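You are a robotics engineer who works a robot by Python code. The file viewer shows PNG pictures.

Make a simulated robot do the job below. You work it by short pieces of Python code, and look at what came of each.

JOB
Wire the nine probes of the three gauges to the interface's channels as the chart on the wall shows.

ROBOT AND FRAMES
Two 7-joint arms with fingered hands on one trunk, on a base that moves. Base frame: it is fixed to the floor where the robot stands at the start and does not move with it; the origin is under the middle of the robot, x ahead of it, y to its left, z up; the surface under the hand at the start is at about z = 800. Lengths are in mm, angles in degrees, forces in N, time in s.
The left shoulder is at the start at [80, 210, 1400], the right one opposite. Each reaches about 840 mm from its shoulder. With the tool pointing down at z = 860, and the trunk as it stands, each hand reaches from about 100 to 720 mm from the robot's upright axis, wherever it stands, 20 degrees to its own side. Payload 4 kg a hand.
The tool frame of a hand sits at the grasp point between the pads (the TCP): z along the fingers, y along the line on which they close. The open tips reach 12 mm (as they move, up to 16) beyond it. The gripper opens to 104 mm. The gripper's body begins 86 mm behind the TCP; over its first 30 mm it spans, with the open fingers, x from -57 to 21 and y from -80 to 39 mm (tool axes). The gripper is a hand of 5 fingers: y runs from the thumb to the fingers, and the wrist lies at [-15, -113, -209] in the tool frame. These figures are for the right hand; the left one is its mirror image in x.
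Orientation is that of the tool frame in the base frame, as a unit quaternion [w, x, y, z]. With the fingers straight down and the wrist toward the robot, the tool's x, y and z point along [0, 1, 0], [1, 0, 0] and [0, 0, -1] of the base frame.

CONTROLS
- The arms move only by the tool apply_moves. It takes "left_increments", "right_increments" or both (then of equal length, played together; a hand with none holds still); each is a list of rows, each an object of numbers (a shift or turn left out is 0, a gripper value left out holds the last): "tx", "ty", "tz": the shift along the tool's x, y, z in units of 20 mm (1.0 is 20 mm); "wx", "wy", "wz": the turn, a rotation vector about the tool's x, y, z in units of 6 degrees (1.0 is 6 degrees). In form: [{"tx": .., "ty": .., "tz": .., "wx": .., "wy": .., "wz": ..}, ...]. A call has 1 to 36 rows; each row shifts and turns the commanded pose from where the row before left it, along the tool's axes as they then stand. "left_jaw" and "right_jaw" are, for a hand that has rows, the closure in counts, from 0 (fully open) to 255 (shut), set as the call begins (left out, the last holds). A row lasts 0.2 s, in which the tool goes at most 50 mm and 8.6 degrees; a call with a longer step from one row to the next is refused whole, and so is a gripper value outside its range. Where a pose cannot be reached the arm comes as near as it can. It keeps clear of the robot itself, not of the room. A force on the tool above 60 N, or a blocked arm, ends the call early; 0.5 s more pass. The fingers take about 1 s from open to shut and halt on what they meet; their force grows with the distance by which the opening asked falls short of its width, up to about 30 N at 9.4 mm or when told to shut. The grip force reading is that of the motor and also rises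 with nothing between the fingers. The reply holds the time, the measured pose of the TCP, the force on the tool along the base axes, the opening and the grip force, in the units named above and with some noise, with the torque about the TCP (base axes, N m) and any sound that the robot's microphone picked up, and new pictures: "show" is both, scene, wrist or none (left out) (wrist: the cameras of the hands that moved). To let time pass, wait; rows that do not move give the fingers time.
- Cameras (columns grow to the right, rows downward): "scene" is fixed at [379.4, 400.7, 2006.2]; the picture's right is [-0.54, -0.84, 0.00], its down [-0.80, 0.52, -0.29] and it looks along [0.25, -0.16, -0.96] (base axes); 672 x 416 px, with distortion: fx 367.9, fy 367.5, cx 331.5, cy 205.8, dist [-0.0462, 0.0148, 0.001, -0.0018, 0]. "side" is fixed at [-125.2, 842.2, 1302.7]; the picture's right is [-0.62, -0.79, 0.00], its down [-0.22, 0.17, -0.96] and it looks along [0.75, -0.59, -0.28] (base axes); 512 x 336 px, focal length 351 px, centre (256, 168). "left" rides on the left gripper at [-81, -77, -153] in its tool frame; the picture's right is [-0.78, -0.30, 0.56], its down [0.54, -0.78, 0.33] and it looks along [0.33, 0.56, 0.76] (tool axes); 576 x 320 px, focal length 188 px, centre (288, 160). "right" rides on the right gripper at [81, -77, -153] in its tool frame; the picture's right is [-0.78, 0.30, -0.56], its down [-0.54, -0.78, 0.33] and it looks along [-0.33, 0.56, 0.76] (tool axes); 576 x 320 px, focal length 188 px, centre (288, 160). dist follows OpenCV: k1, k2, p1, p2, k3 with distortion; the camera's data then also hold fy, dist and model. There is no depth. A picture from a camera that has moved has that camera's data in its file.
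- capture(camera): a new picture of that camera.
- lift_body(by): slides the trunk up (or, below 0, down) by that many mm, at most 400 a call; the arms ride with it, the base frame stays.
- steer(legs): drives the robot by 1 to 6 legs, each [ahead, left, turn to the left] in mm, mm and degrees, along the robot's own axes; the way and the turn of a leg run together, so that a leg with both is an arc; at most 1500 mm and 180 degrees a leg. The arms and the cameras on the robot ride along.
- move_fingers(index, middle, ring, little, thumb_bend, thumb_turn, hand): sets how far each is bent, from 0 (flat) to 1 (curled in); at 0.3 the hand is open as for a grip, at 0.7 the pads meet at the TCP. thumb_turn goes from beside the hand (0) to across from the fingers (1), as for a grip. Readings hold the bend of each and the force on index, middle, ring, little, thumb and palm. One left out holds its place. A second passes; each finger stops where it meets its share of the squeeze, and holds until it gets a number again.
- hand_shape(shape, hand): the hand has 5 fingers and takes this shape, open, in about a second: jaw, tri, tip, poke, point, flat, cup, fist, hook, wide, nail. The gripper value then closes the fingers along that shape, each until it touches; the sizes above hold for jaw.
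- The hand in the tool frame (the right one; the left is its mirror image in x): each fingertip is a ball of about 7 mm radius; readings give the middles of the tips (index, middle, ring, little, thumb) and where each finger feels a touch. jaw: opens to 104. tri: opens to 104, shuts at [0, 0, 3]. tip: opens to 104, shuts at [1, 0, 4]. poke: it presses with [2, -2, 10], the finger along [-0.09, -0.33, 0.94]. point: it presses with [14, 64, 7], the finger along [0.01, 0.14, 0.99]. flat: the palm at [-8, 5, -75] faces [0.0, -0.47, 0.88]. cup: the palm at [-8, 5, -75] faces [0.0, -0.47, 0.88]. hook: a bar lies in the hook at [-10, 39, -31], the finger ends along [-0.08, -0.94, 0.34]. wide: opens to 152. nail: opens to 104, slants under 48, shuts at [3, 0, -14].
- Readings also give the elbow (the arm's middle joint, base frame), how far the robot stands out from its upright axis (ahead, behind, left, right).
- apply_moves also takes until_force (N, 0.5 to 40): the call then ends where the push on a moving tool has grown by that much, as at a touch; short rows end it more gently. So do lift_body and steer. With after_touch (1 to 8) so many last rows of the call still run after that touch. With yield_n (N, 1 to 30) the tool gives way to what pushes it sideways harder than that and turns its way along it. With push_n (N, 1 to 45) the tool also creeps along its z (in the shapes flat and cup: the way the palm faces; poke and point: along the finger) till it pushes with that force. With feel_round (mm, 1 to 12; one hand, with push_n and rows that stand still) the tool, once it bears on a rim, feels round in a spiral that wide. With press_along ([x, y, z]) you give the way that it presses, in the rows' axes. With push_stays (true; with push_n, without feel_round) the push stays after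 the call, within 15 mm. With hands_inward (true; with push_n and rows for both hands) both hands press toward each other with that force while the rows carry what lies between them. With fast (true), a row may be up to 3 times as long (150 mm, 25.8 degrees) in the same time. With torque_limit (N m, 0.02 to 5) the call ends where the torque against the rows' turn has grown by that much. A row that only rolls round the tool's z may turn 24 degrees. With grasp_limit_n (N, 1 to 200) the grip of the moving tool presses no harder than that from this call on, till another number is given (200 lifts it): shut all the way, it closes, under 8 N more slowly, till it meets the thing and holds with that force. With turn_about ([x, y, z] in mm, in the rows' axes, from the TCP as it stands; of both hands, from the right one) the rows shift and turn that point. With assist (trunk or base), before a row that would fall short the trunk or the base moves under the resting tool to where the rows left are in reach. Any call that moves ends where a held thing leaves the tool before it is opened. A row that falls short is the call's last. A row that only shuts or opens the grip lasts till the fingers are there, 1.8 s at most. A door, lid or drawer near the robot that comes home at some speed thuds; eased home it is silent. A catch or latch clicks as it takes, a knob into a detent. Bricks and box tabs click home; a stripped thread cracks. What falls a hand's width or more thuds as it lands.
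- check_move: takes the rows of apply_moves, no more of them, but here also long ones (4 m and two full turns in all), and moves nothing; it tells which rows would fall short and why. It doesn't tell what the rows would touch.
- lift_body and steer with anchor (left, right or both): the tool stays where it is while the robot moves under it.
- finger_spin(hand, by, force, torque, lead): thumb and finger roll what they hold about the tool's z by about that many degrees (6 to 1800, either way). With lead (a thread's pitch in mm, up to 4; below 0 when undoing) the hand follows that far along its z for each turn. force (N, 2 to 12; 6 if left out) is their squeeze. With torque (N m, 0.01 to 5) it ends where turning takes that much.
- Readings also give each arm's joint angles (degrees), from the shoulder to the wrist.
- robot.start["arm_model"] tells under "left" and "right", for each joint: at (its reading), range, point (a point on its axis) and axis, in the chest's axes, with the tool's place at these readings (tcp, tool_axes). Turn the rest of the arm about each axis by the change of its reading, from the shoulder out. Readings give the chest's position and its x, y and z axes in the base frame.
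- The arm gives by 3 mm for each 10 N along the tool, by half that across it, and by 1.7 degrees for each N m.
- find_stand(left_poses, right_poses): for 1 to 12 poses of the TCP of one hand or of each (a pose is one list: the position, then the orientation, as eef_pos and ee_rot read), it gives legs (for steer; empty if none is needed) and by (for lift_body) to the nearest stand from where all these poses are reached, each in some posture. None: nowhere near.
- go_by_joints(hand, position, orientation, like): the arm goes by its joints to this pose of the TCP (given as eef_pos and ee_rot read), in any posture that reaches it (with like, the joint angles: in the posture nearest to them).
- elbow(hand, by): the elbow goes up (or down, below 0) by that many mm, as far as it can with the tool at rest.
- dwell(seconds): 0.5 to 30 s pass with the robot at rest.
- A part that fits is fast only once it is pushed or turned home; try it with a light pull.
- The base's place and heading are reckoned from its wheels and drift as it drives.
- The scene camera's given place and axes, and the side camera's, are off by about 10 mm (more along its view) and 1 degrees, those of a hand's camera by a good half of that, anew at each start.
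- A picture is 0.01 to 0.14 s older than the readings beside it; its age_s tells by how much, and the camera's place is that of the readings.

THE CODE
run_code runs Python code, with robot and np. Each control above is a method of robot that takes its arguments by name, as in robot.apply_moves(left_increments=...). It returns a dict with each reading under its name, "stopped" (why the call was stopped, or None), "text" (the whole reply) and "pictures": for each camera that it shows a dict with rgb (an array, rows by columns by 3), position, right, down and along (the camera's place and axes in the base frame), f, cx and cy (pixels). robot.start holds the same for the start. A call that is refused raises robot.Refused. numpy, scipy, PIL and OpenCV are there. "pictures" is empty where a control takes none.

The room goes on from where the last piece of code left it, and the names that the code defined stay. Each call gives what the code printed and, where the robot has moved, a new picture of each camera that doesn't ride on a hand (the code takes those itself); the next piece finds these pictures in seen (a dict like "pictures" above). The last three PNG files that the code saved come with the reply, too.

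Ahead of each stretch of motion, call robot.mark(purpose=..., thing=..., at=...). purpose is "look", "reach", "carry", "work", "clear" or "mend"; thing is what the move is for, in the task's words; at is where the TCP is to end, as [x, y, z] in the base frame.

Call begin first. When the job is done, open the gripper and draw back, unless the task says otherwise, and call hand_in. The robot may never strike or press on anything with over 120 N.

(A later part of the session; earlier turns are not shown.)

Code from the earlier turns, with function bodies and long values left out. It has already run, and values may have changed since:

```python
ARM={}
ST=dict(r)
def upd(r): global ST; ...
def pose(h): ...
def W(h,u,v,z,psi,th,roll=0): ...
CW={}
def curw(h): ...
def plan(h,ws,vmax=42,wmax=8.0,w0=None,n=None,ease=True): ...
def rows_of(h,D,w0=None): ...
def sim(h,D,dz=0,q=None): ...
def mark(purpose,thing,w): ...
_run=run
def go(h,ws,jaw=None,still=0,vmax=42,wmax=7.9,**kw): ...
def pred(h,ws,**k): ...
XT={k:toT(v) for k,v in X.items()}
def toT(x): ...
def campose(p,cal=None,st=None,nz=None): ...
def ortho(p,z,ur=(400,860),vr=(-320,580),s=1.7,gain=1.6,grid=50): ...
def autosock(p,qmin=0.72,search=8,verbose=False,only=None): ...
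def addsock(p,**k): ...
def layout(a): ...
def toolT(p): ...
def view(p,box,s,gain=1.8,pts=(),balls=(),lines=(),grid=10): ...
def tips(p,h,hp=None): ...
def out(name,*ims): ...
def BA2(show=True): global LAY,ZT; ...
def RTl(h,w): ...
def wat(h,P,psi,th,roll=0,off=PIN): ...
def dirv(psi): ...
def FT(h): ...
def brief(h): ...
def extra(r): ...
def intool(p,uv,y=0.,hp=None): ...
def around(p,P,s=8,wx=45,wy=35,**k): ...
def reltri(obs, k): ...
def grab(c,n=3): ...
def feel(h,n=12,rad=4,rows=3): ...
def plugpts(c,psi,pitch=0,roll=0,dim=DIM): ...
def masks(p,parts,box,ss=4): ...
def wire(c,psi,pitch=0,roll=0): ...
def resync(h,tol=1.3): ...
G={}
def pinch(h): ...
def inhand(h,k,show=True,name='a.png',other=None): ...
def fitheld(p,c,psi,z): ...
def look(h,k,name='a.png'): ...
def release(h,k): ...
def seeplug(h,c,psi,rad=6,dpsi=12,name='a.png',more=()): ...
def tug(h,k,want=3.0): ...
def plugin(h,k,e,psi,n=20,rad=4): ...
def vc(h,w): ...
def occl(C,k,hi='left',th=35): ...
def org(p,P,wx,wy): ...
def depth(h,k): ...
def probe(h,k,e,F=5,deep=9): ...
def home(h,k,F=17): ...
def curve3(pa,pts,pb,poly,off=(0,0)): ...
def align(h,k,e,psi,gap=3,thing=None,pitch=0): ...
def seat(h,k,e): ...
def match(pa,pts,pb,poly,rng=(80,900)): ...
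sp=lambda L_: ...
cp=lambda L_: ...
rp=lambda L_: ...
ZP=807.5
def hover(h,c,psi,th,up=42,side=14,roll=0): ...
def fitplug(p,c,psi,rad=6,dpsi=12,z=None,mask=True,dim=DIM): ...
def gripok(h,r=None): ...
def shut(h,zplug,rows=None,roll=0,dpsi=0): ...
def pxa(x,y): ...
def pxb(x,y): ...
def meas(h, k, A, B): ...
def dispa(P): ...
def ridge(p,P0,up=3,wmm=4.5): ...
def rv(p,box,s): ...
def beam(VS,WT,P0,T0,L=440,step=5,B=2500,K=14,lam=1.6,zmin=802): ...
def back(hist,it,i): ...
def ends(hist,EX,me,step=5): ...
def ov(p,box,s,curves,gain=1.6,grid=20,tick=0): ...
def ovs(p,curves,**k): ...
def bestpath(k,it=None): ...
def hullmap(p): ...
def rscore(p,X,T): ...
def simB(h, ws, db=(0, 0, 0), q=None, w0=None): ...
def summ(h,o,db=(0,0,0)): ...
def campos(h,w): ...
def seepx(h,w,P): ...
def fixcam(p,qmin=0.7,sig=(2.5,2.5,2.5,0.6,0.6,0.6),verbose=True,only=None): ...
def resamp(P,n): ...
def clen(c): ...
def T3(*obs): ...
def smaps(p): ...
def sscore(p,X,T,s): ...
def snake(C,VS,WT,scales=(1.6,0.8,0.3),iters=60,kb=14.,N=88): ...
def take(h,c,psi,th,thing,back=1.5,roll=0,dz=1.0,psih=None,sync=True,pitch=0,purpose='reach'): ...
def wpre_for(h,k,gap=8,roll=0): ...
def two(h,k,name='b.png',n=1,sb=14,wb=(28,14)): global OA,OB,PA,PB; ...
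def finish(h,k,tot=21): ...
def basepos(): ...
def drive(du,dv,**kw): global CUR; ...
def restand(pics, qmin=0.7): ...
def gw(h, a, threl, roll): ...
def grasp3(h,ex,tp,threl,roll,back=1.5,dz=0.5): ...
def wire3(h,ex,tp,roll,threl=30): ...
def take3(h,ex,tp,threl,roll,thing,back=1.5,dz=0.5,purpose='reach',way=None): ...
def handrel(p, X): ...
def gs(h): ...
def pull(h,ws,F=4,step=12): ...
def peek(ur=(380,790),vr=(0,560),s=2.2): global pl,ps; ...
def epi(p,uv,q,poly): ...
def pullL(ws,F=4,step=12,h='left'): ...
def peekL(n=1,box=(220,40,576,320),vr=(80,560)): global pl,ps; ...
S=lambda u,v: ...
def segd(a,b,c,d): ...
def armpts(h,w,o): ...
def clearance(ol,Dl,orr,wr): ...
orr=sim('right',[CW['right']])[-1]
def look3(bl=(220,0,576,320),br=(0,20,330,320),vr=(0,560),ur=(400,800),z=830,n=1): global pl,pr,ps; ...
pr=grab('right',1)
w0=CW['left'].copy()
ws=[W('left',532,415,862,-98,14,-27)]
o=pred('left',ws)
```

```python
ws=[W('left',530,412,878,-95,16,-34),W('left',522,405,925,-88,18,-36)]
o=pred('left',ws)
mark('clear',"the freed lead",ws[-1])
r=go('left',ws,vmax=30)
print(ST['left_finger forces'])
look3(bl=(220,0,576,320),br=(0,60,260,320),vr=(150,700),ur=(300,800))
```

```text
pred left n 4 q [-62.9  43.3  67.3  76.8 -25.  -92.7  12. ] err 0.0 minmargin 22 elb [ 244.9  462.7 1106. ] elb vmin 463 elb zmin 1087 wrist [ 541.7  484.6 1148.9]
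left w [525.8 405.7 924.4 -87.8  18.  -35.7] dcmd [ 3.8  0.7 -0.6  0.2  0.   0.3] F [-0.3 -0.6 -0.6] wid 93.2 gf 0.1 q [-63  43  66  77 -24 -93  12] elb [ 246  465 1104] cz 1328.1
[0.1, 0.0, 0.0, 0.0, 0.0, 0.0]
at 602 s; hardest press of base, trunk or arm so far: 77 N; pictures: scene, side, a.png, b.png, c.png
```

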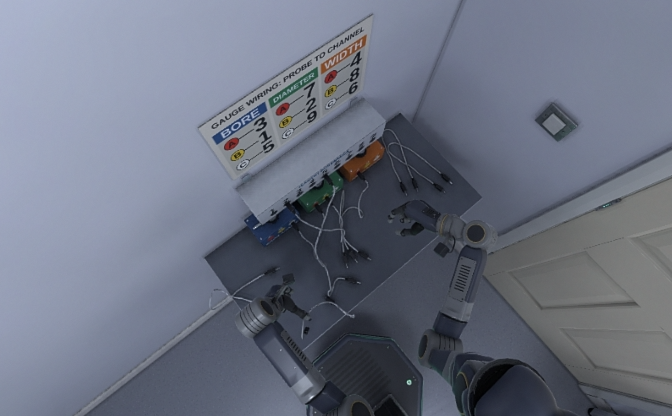

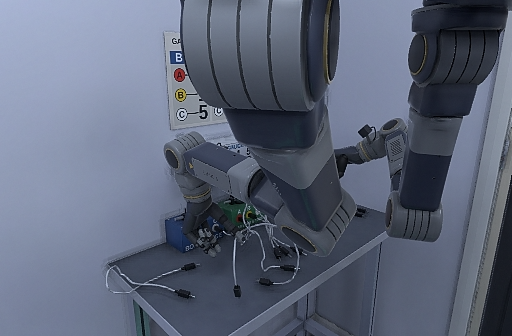

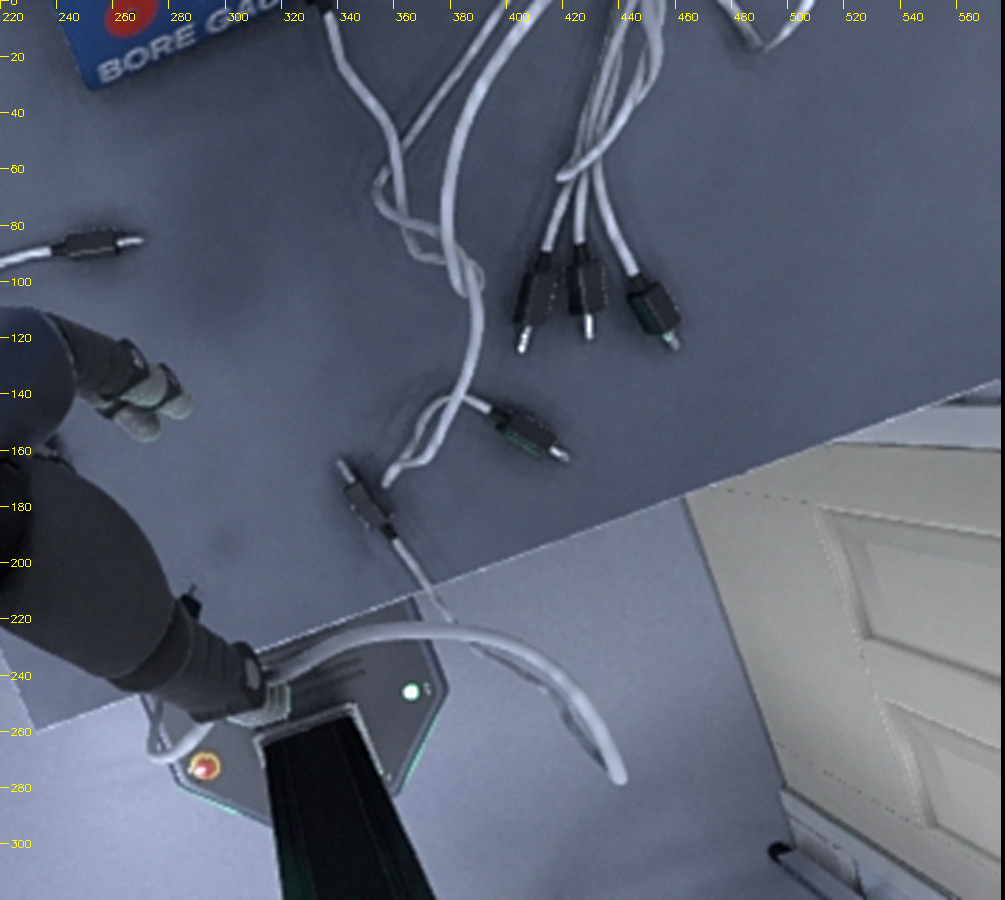

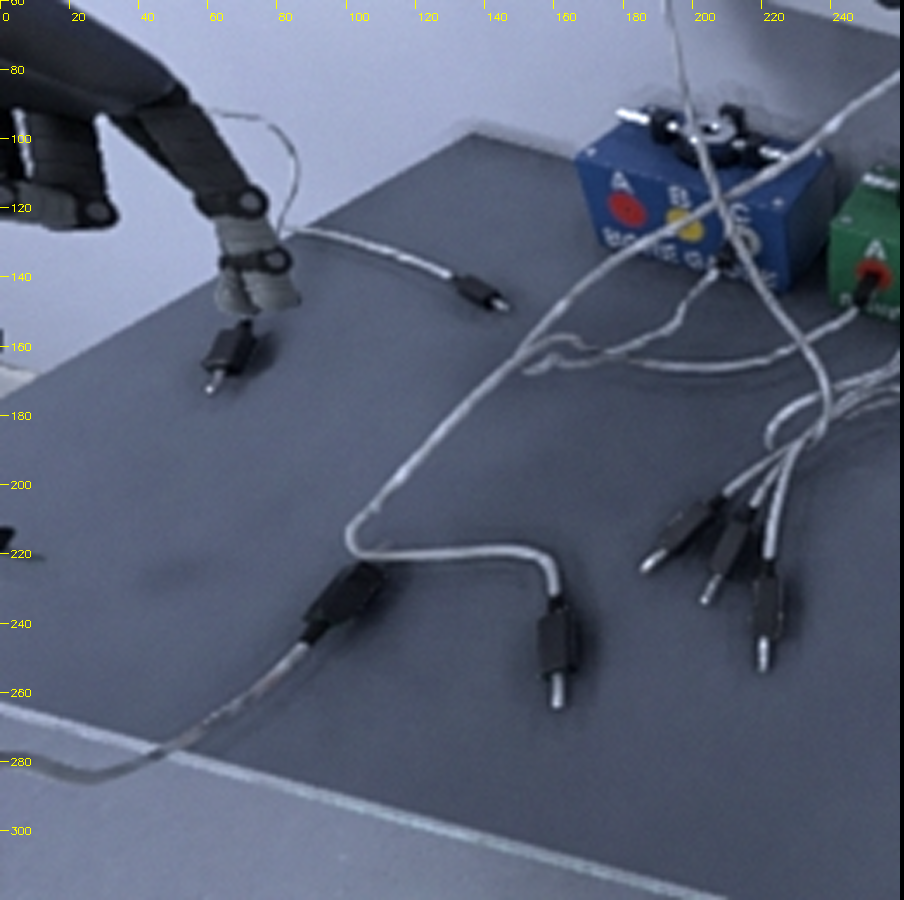

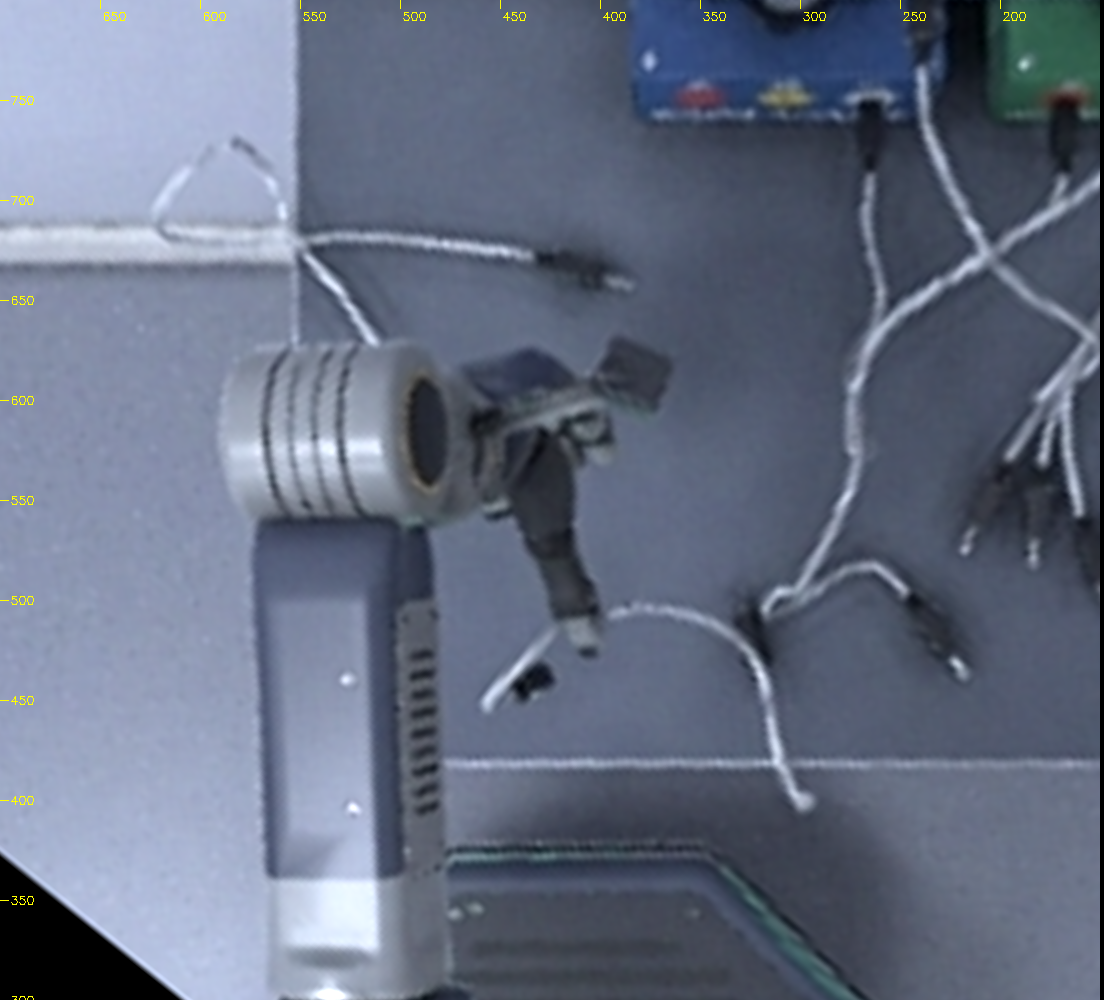

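```python
pd=grab('side',1); pl=grab('left',1); ps=grab('scene',1)
out('a.png',view(pd,(190,195,320,310),8,gain=1.9,grid=10))
out('b.png',view(pl,(255,195,345,285),10,gain=2.2,grid=10))
out('c.png',view(ps,(280,285,365,345),12,gain=2.0,grid=10))
print(ST['left_fingertips'],ST['left_touch'],ST['left_finger forces']); print([k for k in ST])
t,R=pose('left'); print([toT(t+R@np.array(f)) for f in ST['left_fingertips']])
```

```text
[[-8.2, 54.6, 3.9], [10.0, 55.1, 3.8], [24.9, -7.2, -55.1], [35.6, -7.6, -62.0], [-0.4, -55.5, 2.9]] [[-1.0, 7.2, 4.6], None, None, None, [1.3, -7.1, 1.2]] [0.1, 0.0, 0.0, 0.0, 0.0, 0.0]
['stopped', 'text', 'time', 'left_eef_pos', 'left_ee_rot', 'left_force', 'left_wrist_torque', 'left_width', 'left_grasp_force', 'left_shape', 'left_bend', 'left_finger forces', 'left_fingertips', 'left_joint angles', 'left_elbow', 'right_eef_pos', 'right_ee_rot', 'right_force', 'right_wrist_torque', 'right_width', 'right_grasp_force', 'right_shape', 'right_bend', 'right_finger forces', 'right_fingertips', 'right_joint angles', 'right_elbow', 'trunk travel left (down, up)', 'robot x, y, heading', 'stands out', 'chest position', 'chest axes', 'pictures', 'the right forearm leant on something, up to 40 N', 'stops so far', 'stopped (right hand)', 'the right forearm leant on something, up to 7 N', "left joints allow a turn about the tool's z of", 'the right forearm leant on something, up to 8 N', 'right_touch', 'the right forearm leant on something, up to 61 N', 'hardest press of base, trunk or arm so far', 'the right hand was carried 13.0 mm aside', "right joints allow a turn about the tool's z of", 'the right forearm leant on something, up to 78 N', 'stopped in row 2 (right hand)', 'the right forearm leant on something, up to 57 N', 'stopped in row 8 (left hand)', 'left_mean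 force', 'left_touch', 'right_mean force', 'stopped in row 7 (left hand)', 'the left tool went since the first touch', 'stopped in row 3 (left hand)', 'heard', 'stopped in row 5 (left hand)', 'stopped in row 6 (left hand)', 'stopped in row 4 (left hand)', 'stopped in row 10 (left hand)', 'stopped in row 9 (left hand)', 'stopped in row 7 (right hand)', 'stopped in row 4 (right hand)', 'stopped in row 13 (left hand)']
[array([569.8, 398.3, 891.6]), array([566.4, 415.6, 886.8]), array([544.5, 447.1, 964.9]), array([545.6, 459.5, 967.8]), array([479.3, 402.6, 954.6])]
at 602 s; hardest press of base, trunk or arm so far: 77 N; pictures: a.png, b.png, c.png
```

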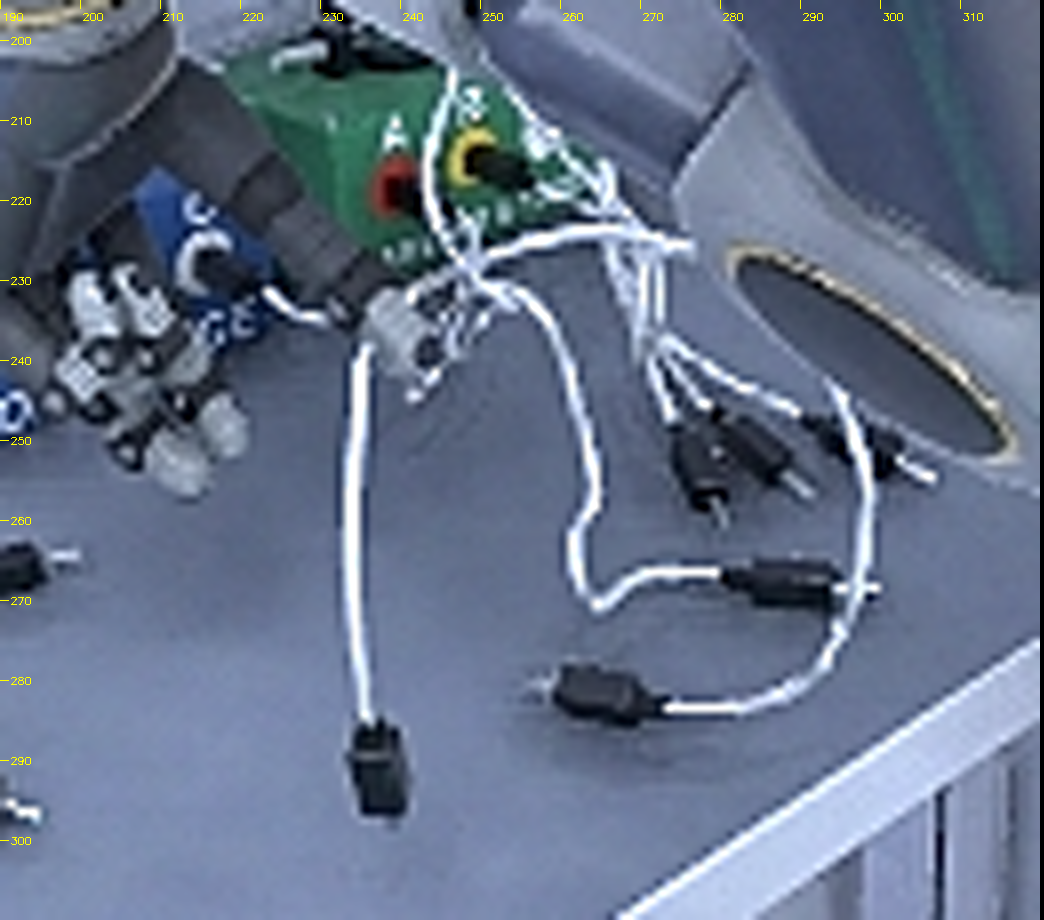

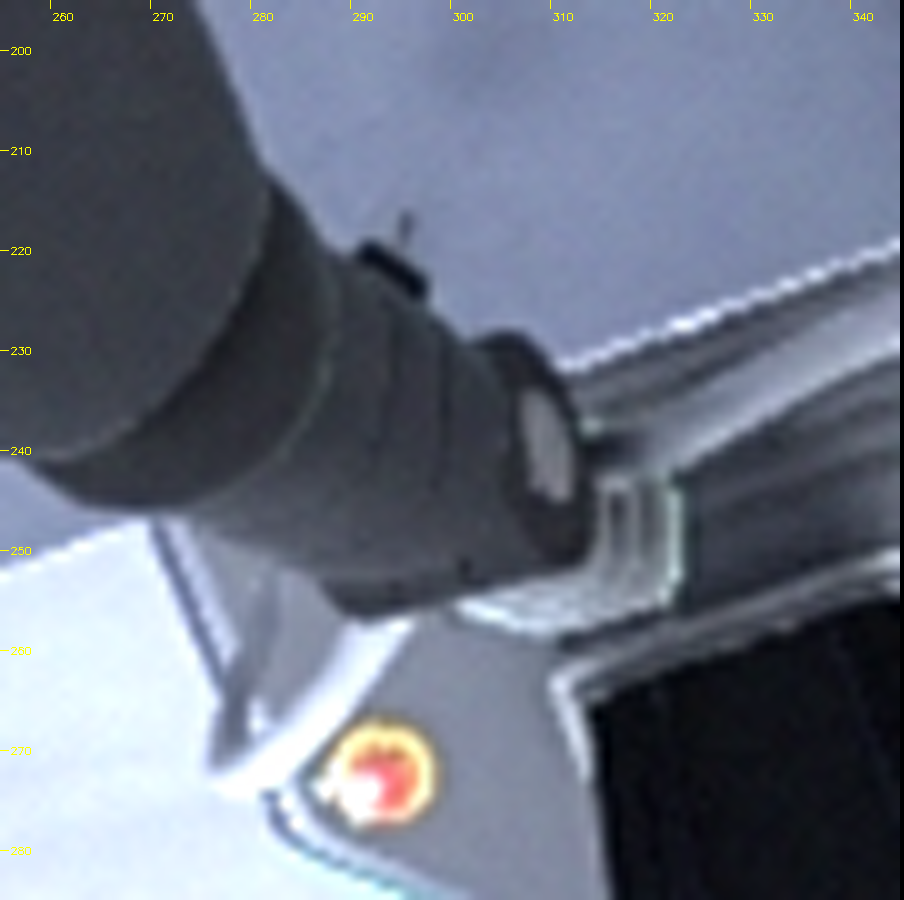

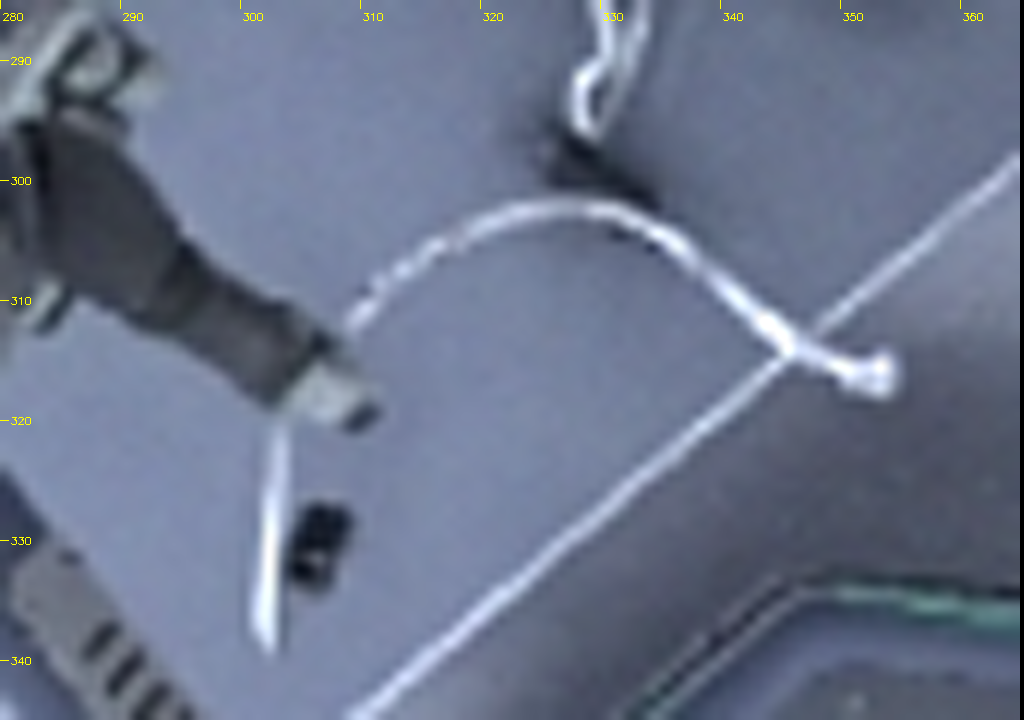

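```python
ws=[W('left',545,440,915,-86,16,-28),W('left',552,462,880,-85,14,-18),W('left',548,470,850,-85,12,-10)]
o=pred('left',ws)
mark('mend',"free the cable caught on the thumb",ws[-1])
r=go('left',ws,vmax=22)
print(ST['left_bend'])
r=upd(robot.move_fingers(thumb_bend=0.0,hand='left')); extra(r); print(ST['left_bend'],ST['left_fingertips'],ST['left_finger forces'])
look3(bl=(220,0,576,320),br=(0,60,260,320),vr=(150,700),ur=(300,800))
```

```text
pred left n 5 q [-77.5  18.3  69.5  84.9 -13.3 -62.6  17.3] err 0.0 minmargin 24 elb [ 169.4  558.3 1041.6] elb vmin 467 elb zmin 1042 wrist [ 466.6  521.3 1068.2]
left w [550.8 469.9 849.7 -85.1  12.4  -9.9] dcmd [ 2.8 -0.1 -0.3 -0.1  0.4  0.1] F [-0.2  0.9 -0.2] wid 93.2 gf 0.0 q [-80  20  74  85 -14 -62  16] elb [ 167  554 1045] cz 1328.4
[0.34, 0.33, 0.95, 0.96, 0.34, 0.98]
[0.34, 0.33, 0.95, 0.96, 0.0, 0.97] [[-8.2, 54.6, 3.9], [10.0, 55.1, 3.8], [24.9, -7.2, -55.1], [35.6, -7.6, -62.0], [2.5, -78.0, -8.2]] [0.1, 0.0, 0.0, 0.0, 0.0, 0.0]
at 605 s; hardest press of base, trunk or arm so far: 77 N; pictures: scene, side, a.png, b.png, c.png
```

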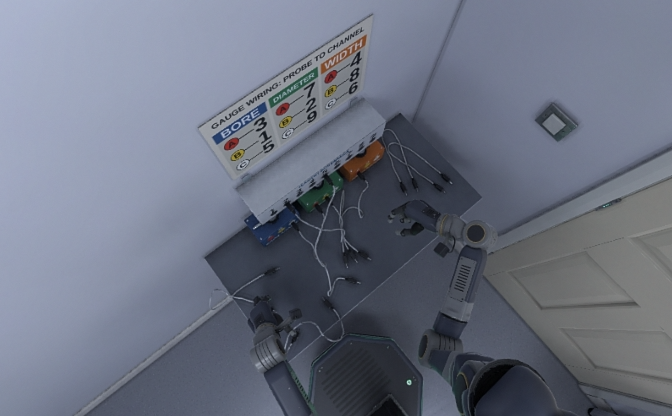

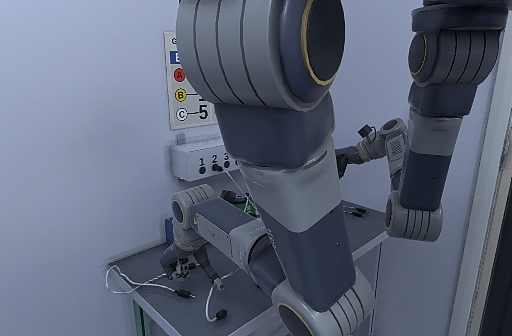

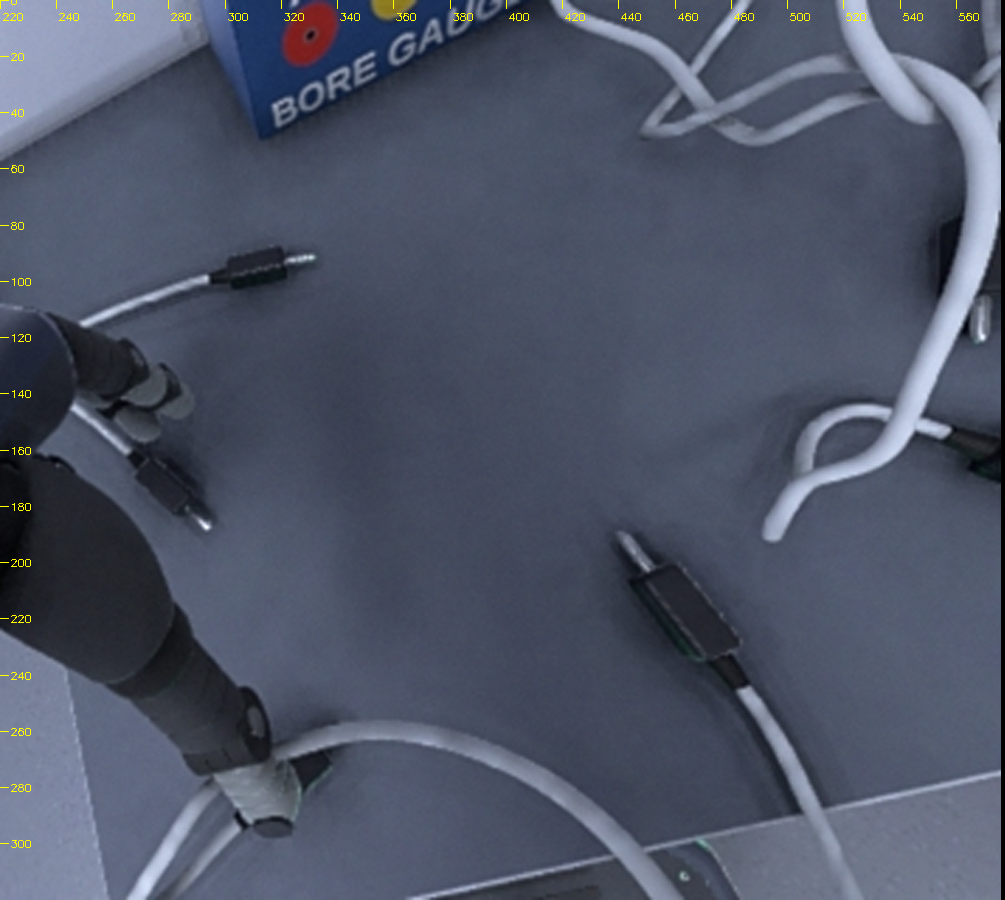

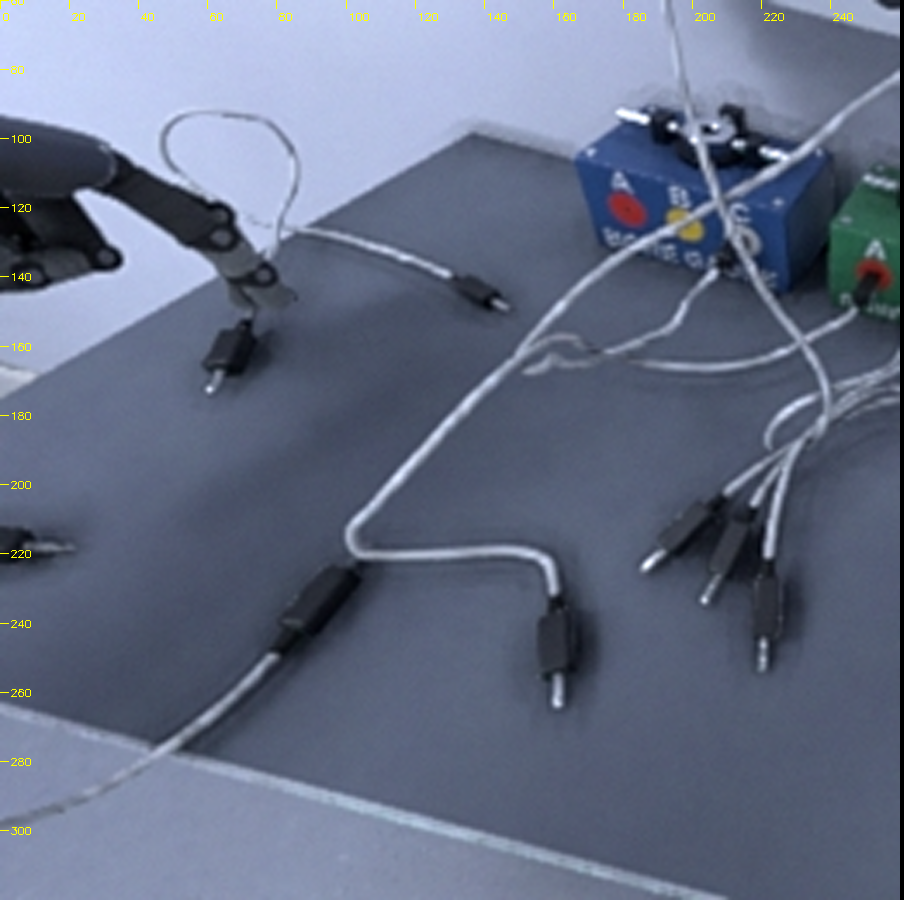

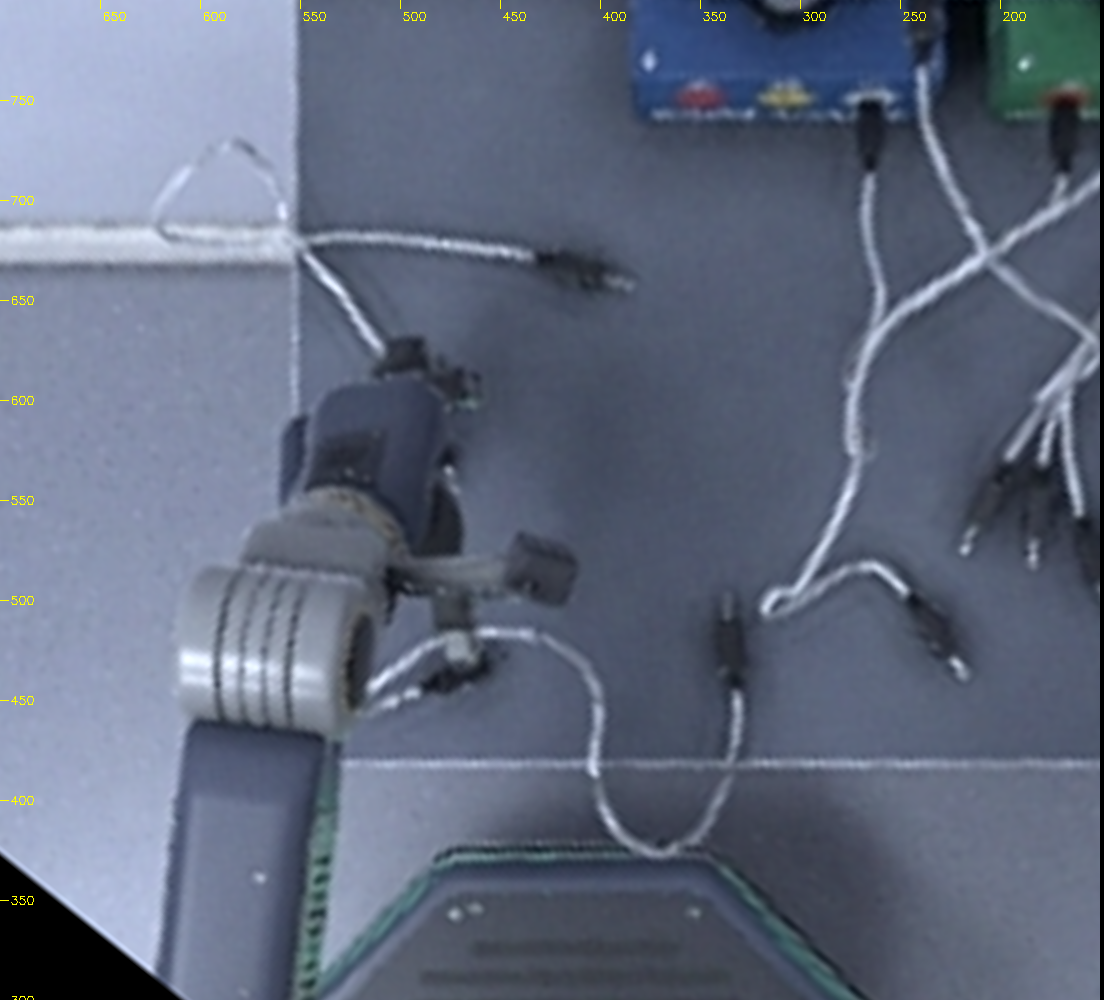

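```python
c1,psi1,i=fitplug(pl,np.array([476,335,ZP]),8,8,15); print(c1,psi1,i)
print(fitplug(pr,c1,psi1,4,10))
def clear2(h,D,o,wo,oo):
    ho='left' if h=='right' else 'right'; B=armpts(ho,wo,oo); m=(1e9,)
    for i,(x,w) in enumerate(zip(o,D)):
        A=armpts(h,w,x)
        for a,b in [(0,1),(1,2),(1,3)]:
            for c,d in [(0,1),(1,2),(1,3)]: m=min(m,(round(segd(A[a],A[b],B[c],B[d])),i,(a,b),(c,d)))
    return m
for wl in [CW['left'],W('left',555,525,860,-85,12,-15),W('left',555,520,860,-70,25,-20)]:
  ol=sim('left',plan('left',[wl+[0,0,.1,0,0,0]]))[-1]
  for roll in(0,10):
    wg=wat('right',c1+[0,0,1],psi1,32,roll); wh=wg+[-4,6,42,0,0,0]
    G['right']=dict(th=32,dz=1,roll=roll,dpsi=0,back=1.5)
    ws=[W('right',500,170,990,55,30,-3),W('right',478,305,925,20,32,roll),wh,wg,wg+[25,10,50,0,0,0],W('right',620,330,868,0,32,0),wpre_for('right','BB',8,-5)]
    o=pred('right',ws); print(wl,roll,clear2('right',plan('right',ws),o,wl,ol))
    o=sim('right',plan('right',ws[:4])); print('   at pick',summ('right',o))
```

```text
[479.3 337.3 807.5] 7.158650609292566 {'score': 0.98, 'vis': 1.0}
(array([478.8, 331.5, 807.5]), 0.7790833975355489, {'score': 1.01, 'vis': 1.0})
 pred right n 19 q [105.  -37.9 -94.8  56.1 -90.3 -50.4 123.1] err 137.0 minmargin 2 elb [ 199.2  410.9 1090.7] elb vmin 213 elb zmin 1028 wrist [478.  451.3 985.4]
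[548. 470. 850. -85.  12. -10.] 0 (5, 15, (1, 3), (1, 3))
   at pick q[55, -29, -67, 79, -80, -61, 138] err0 m34/20 elb[68, 342, 1070]
 pred right n 20 q [ 105.   -43.7  -84.7   55.8 -101.   -45.   123.9] err 140.2 minmargin 2 elb [ 205.7  435.6 1112.9] elb vmin 214 elb zmin 1028 wrist [477.9 455.1 986.5]
[548. 470. 850. -85.  12. -10.] 10 (4, 16, (0, 1), (1, 3))
   at pick q[47, -26, -61, 86, -64, -58, 131] err0 m40/21 elb[63, 322, 1064]
 pred right n 19 q [105.  -37.9 -94.8  56.1 -90.3 -50.4 123.1] err 137.0 minmargin 2 elb [ 199.2  410.9 1090.7] elb vmin 213 elb zmin 1028 wrist [478.  451.3 985.4]
[555. 525. 860. -85.  12. -15.] 0 (39, 16, (1, 3), (1, 3))
   at pick q[55, -29, -67, 79, -80, -61, 138] err0 m34/20 elb[68, 342, 1070]
 pred right n 20 q [ 105.   -43.7  -84.7   55.8 -101.   -45.   123.9] err 140.2 minmargin 2 elb [ 205.7  435.6 1112.9] elb vmin 214 elb zmin 1028 wrist [477.9 455.1 986.5]
[555. 525. 860. -85.  12. -15.] 10 (38, 17, (1, 3), (1, 3))
   at pick q[47, -26, -61, 86, -64, -58, 131] err0 m40/21 elb[63, 322, 1064]
 pred right n 19 q [105.  -37.9 -94.8  56.1 -90.3 -50.4 123.1] err 137.0 minmargin 2 elb [ 199.2  410.9 1090.7] elb vmin 213 elb zmin 1028 wrist [478.  451.3 985.4]
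[555. 520. 860. -70.  25. -20.] 0 (76, 16, (1, 3), (1, 3))
   at pick q[55, -29, -67, 79, -80, -61, 138] err0 m34/20 elb[68, 342, 1070]
 pred right n 20 q [ 105.   -43.7  -84.7   55.8 -101.   -45.   123.9] err 140.2 minmargin 2 elb [ 205.7  435.6 1112.9] elb vmin 214 elb zmin 1028 wrist [477.9 455.1 986.5]
[555. 520. 860. -70.  25. -20.] 10 (74, 17, (1, 3), (1, 3))
   at pick q[47, -26, -61, 86, -64, -58, 131] err0 m40/21 elb[63, 322, 1064]
at 605 s; hardest press of base, trunk or arm so far: 77 N; pictures: none, as the robot has not moved
```

```python
def chk(h,ws):
    D=plan(h,ws); rows=rows_of(h,D)
    if len(rows)>36: D=plan(h,ws,n=36); rows=rows_of(h,D)
    t=robot.check_move(**{h+'_increments':rows})['text']; print(len(rows),t.split('\n'+h+' fingertips')[0][:600]); return t
for psih,roll in[(8,10),(35,10),(35,20)]:
    wg=wat('right',c1+[0,0,1],psih,32,roll); wh=wg+[-4,6,42,0,0,0]
    ws=[W('right',500,170,990,60,30,0),W('right',478,305,925,psih+10,32,roll),wh,wg]
    chk('right',ws); print(summ('right',sim('right',plan('right',ws))))
    ws+=[wg+[25,0,70,0,0,0],W('right',620,330,890,5,32,roll),wpre_for('right','BB',8,roll)]
    chk('right',ws); print(summ('right',sim('right',plan('right',ws))))
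print(ARM['right']['rng'])
```

```text
13 every row is in reach
q[43, -24, -60, 86, -61, -60, 132] err0 m40/21 elb[65, 303, 1057]
20 every row is in reach
q[105, -32, -102, 64, -65, -53, 116] err134 m2/2 elb[192, 384, 1071]
12 every row is in reach
q[32, -27, -38, 94, -39, -38, 90] err0 m39/22 elb[39, 297, 1067]
20 every row is in reach
q[-2, 37, -41, 47, -17, -75, 146] err0 m26/23 elb[340, 223, 1078]
12 every row is in reach
q[23, -21, -30, 96, -19, -46, 82] err0 m45/23 elb[54, 269, 1055]
20 every row is in reach
q[1, 33, -34, 53, -14, -70, 140] err0 m32/23 elb[320, 216, 1067]
[[-107.  107.]
 [ -66.  124.]
 [-147.  147.]
 [   2.  147.]
 [-164.  164.]
 [-115.  115.]
 [-172.  172.]]
at 605 s; hardest press of base, trunk or arm so far: 77 N; pictures: scene, side
```

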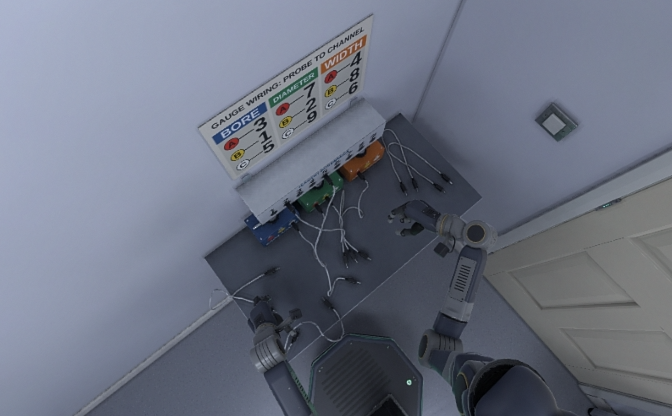

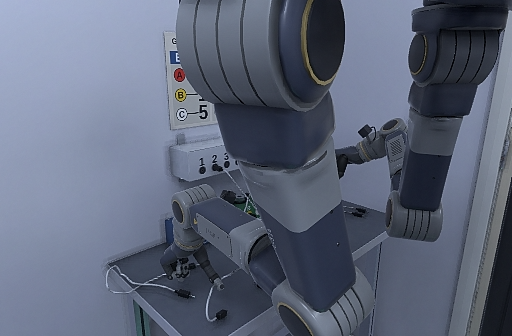

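```python
SS=np.array([2,-62,-22.])
print('S now',curw('left')[:3]+RTl('left',curw('left'))@SS)
wl=wat('left',[522,512,865],-85,42,-8,off=SS); print(wl)
ol=pred('left',[wl])[-1]; print('cam',campos('left',wl)[0],'BB px',seepx('left',wl,XT['BB']))
t=np.array(ST['left_fingertips']); print((RTl('left',wl)@t.T).T+wl[:3])
wg=wat('right',c1+[0,0,1],30,32,8); wh=wg+[-4,6,45,0,0,0]
ws=[W('right',500,170,990,60,30,0),W('right',474,305,930,40,32,8),wh]
w2=ws+[wg,wg+[20,8,60,0,0,0],W('right',620,335,885,5,32,4),wpre_for('right','BB',8,0)]
o=pred('right',w2); print(clear2('right',plan('right',w2),o,wl,ol))
```

```text
S now [492.9 471.3 881.4]
[582.5 501.  841.5 -85.   42.   -8. ]
 pred left n 5 q [-58.9  12.1  70.4  75.6  33.2 -54.5  -5.6] err 0.0 minmargin 29 elb [ 183.5  590.9 1034.2] elb vmin 563 elb zmin 1034 wrist [ 477.7  643.6 1001.3]
cam [ 526.1  538.4 1018.5] BB px [383.  80. 305.]
[[637.5 497.1 836.5]
 [635.1 510.5 824.4]
 [573.9 555.9 866.6]
 [572.2 568.3 864.6]
 [505.5 501.7 856.7]]
 pred right n 19 q [105.  -38.1 -92.8  59.1 -86.  -48.3 120.6] err 126.6 minmargin 2 elb [ 199.6  412.4 1092. ] elb vmin 211 elb zmin 1027 wrist [482.4 436.4 992.7]
(103, 16, (0, 1), (1, 3))
at 605 s; hardest press of base, trunk or arm so far: 77 N; pictures: none, as the robot has not moved
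```

```python
for roll in(0,10):
  wg=wat('right',c1+[0,0,1],8,32,roll); wh=wg+[-4,6,45,0,0,0]
  for name,ws in [('a',[W('right',500,170,990,60,30,0),W('right',474,305,930,20,32,roll),wh]),('b',[W('right',560,200,1010,40,32,15),W('right',520,320,940,8,32,15),wh]),('c',[W('right',540,150,1020,10,32,15),W('right',500,310,940,5,32,15),wh])]:
    o=sim('right',plan('right',ws+[wg])); print(roll,name,summ('right',o))
    for via in [W('right',580,345,885,8,32,roll),W('right',560,340,890,25,32,20),W('right',570,345,885,8,32,25)]:
        w2=ws+[wg,wg+[20,5,55,0,0,0],via,wpre_for('right','BB',8,5)]
        print('    ',summ('right',sim('right',plan('right',w2))))
```

```text
0 a q[53, -29, -66, 79, -80, -60, 137] err0 m35/20 elb[67, 338, 1068]
     q[105, -36, -98, 60, -74, -52, 117] err144 m2/2 elb[197, 401, 1083]
     q[105, -34, -100, 60, -73, -53, 117] err142 m2/2 elb[195, 395, 1079]
     q[105, -38, -92, 62, -80, -48, 118] err122 m2/2 elb[199, 411, 1091]
0 b q[-7, -4, -41, 79, -50, -85, 149] err0 m23/23 elb[140, 212, 1030]
     q[-15, 35, -19, 43, -34, -74, 142] err0 m30/22 elb[325, 263, 1072]
     q[-13, 35, -22, 43, -32, -74, 143] err0 m29/23 elb[328, 259, 1073]
     q[-13, 35, -23, 43, -31, -74, 143] err0 m29/23 elb[329, 258, 1073]
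0 c q[-5, -4, -42, 79, -50, -85, 149] err0 m23/22 elb[140, 213, 1030]
     q[-14, 35, -20, 43, -33, -74, 142] err0 m30/22 elb[327, 261, 1072]
     q[-13, 35, -23, 43, -31, -75, 143] err0 m29/22 elb[329, 257, 1073]
     q[-12, 36, -24, 43, -31, -75, 143] err0 m29/22 elb[330, 256, 1074]
10 a q[44, -25, -60, 86, -62, -59, 131] err0 m41/20 elb[64, 310, 1060]
     q[105, -34, -100, 61, -73, -53, 118] err141 m2/2 elb[195, 394, 1078]
     q[105, -45, -82, 60, -89, -43, 115] err144 m2/2 elb[207, 440, 1118]
     q[105, -44, -83, 60, -88, -44, 115] err144 m2/2 elb[206, 437, 1114]
10 b q[-1, -9, -37, 86, -46, -75, 144] err0 m28/24 elb[109, 216, 1034]
     q[-13, 36, -24, 43, -31, -75, 143] err0 m29/24 elb[329, 257, 1073]
     q[-13, 35, -23, 43, -31, -74, 143] err0 m29/24 elb[329, 258, 1073]
     q[-12, 36, -25, 43, -30, -75, 143] err0 m29/24 elb[331, 255, 1074]
10 c q[1, -9, -38, 86, -46, -75, 143] err0 m29/22 elb[108, 217, 1034]
     q[-12, 36, -25, 43, -30, -75, 143] err0 m29/22 elb[330, 255, 1074]
     q[-12, 36, -24, 43, -31, -75, 143] err0 m29/22 elb[330, 256, 1073]
     q[-11, 36, -26, 43, -29, -75, 144] err0 m28/22 elb[332, 253, 1074]
at 605 s; hardest press of base, trunk or arm so far: 77 N; pictures: none, as the robot has not moved
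```

```python
wl=wat('left',[520,512,868],-85,42,-2,off=SS)
mark('mend',"make room for the right hand",wl)
r=go('left',[wl],vmax=30)
pl=grab('left',1); pr=grab('right',1)
c1,psi1,i=fitplug(pr,c1,psi1,14,25); print(c1,psi1,i)
ol=sim('left',[CW['left']])[-1]
wg=wat('right',c1+[0,0,1],psi1,32,3); wh=wg+[-4,8,48,0,0,0]
ws=[W('right',556,200,1010,40,32,15),W('right',520,322,950,psi1+2,32,14),wh]
o=pred('right',ws); print(clear2('right',plan('right',ws),o,CW['left'],ol))
look3(bl=(220,0,576,320),br=(0,60,260,320),vr=(150,700),ur=(300,800))
```

```text
left w [584.5 501.4 850.9 -84.9  42.4  -2.2] dcmd [ 1.9  0.1  0.1  0.1  0.4 -0.2] F [ 0.   0.2 -0.4] wid 118.3 gf 0.0 q [-71   9  79  78  39 -49  -9] elb [ 166  604 1033] cz 1328.4
[479.4 334.3 807.5] -22.006654604071684 {'score': 1.22, 'vis': 1.0}
 pred right n 18 q [ -48.4   11.7    0.1   75.2  -39.  -110.9  165.9] err 0.1 minmargin 2 elb [ 199.5  260.4 1030.4] elb vmin 203 elb zmin 1027 wrist [ 398.2  486.  1034.8]
(111, 17, (1, 3), (1, 3))
at 607 s; hardest press of base, trunk or arm so far: 77 N; pictures: scene, side, a.png, b.png, c.png
```

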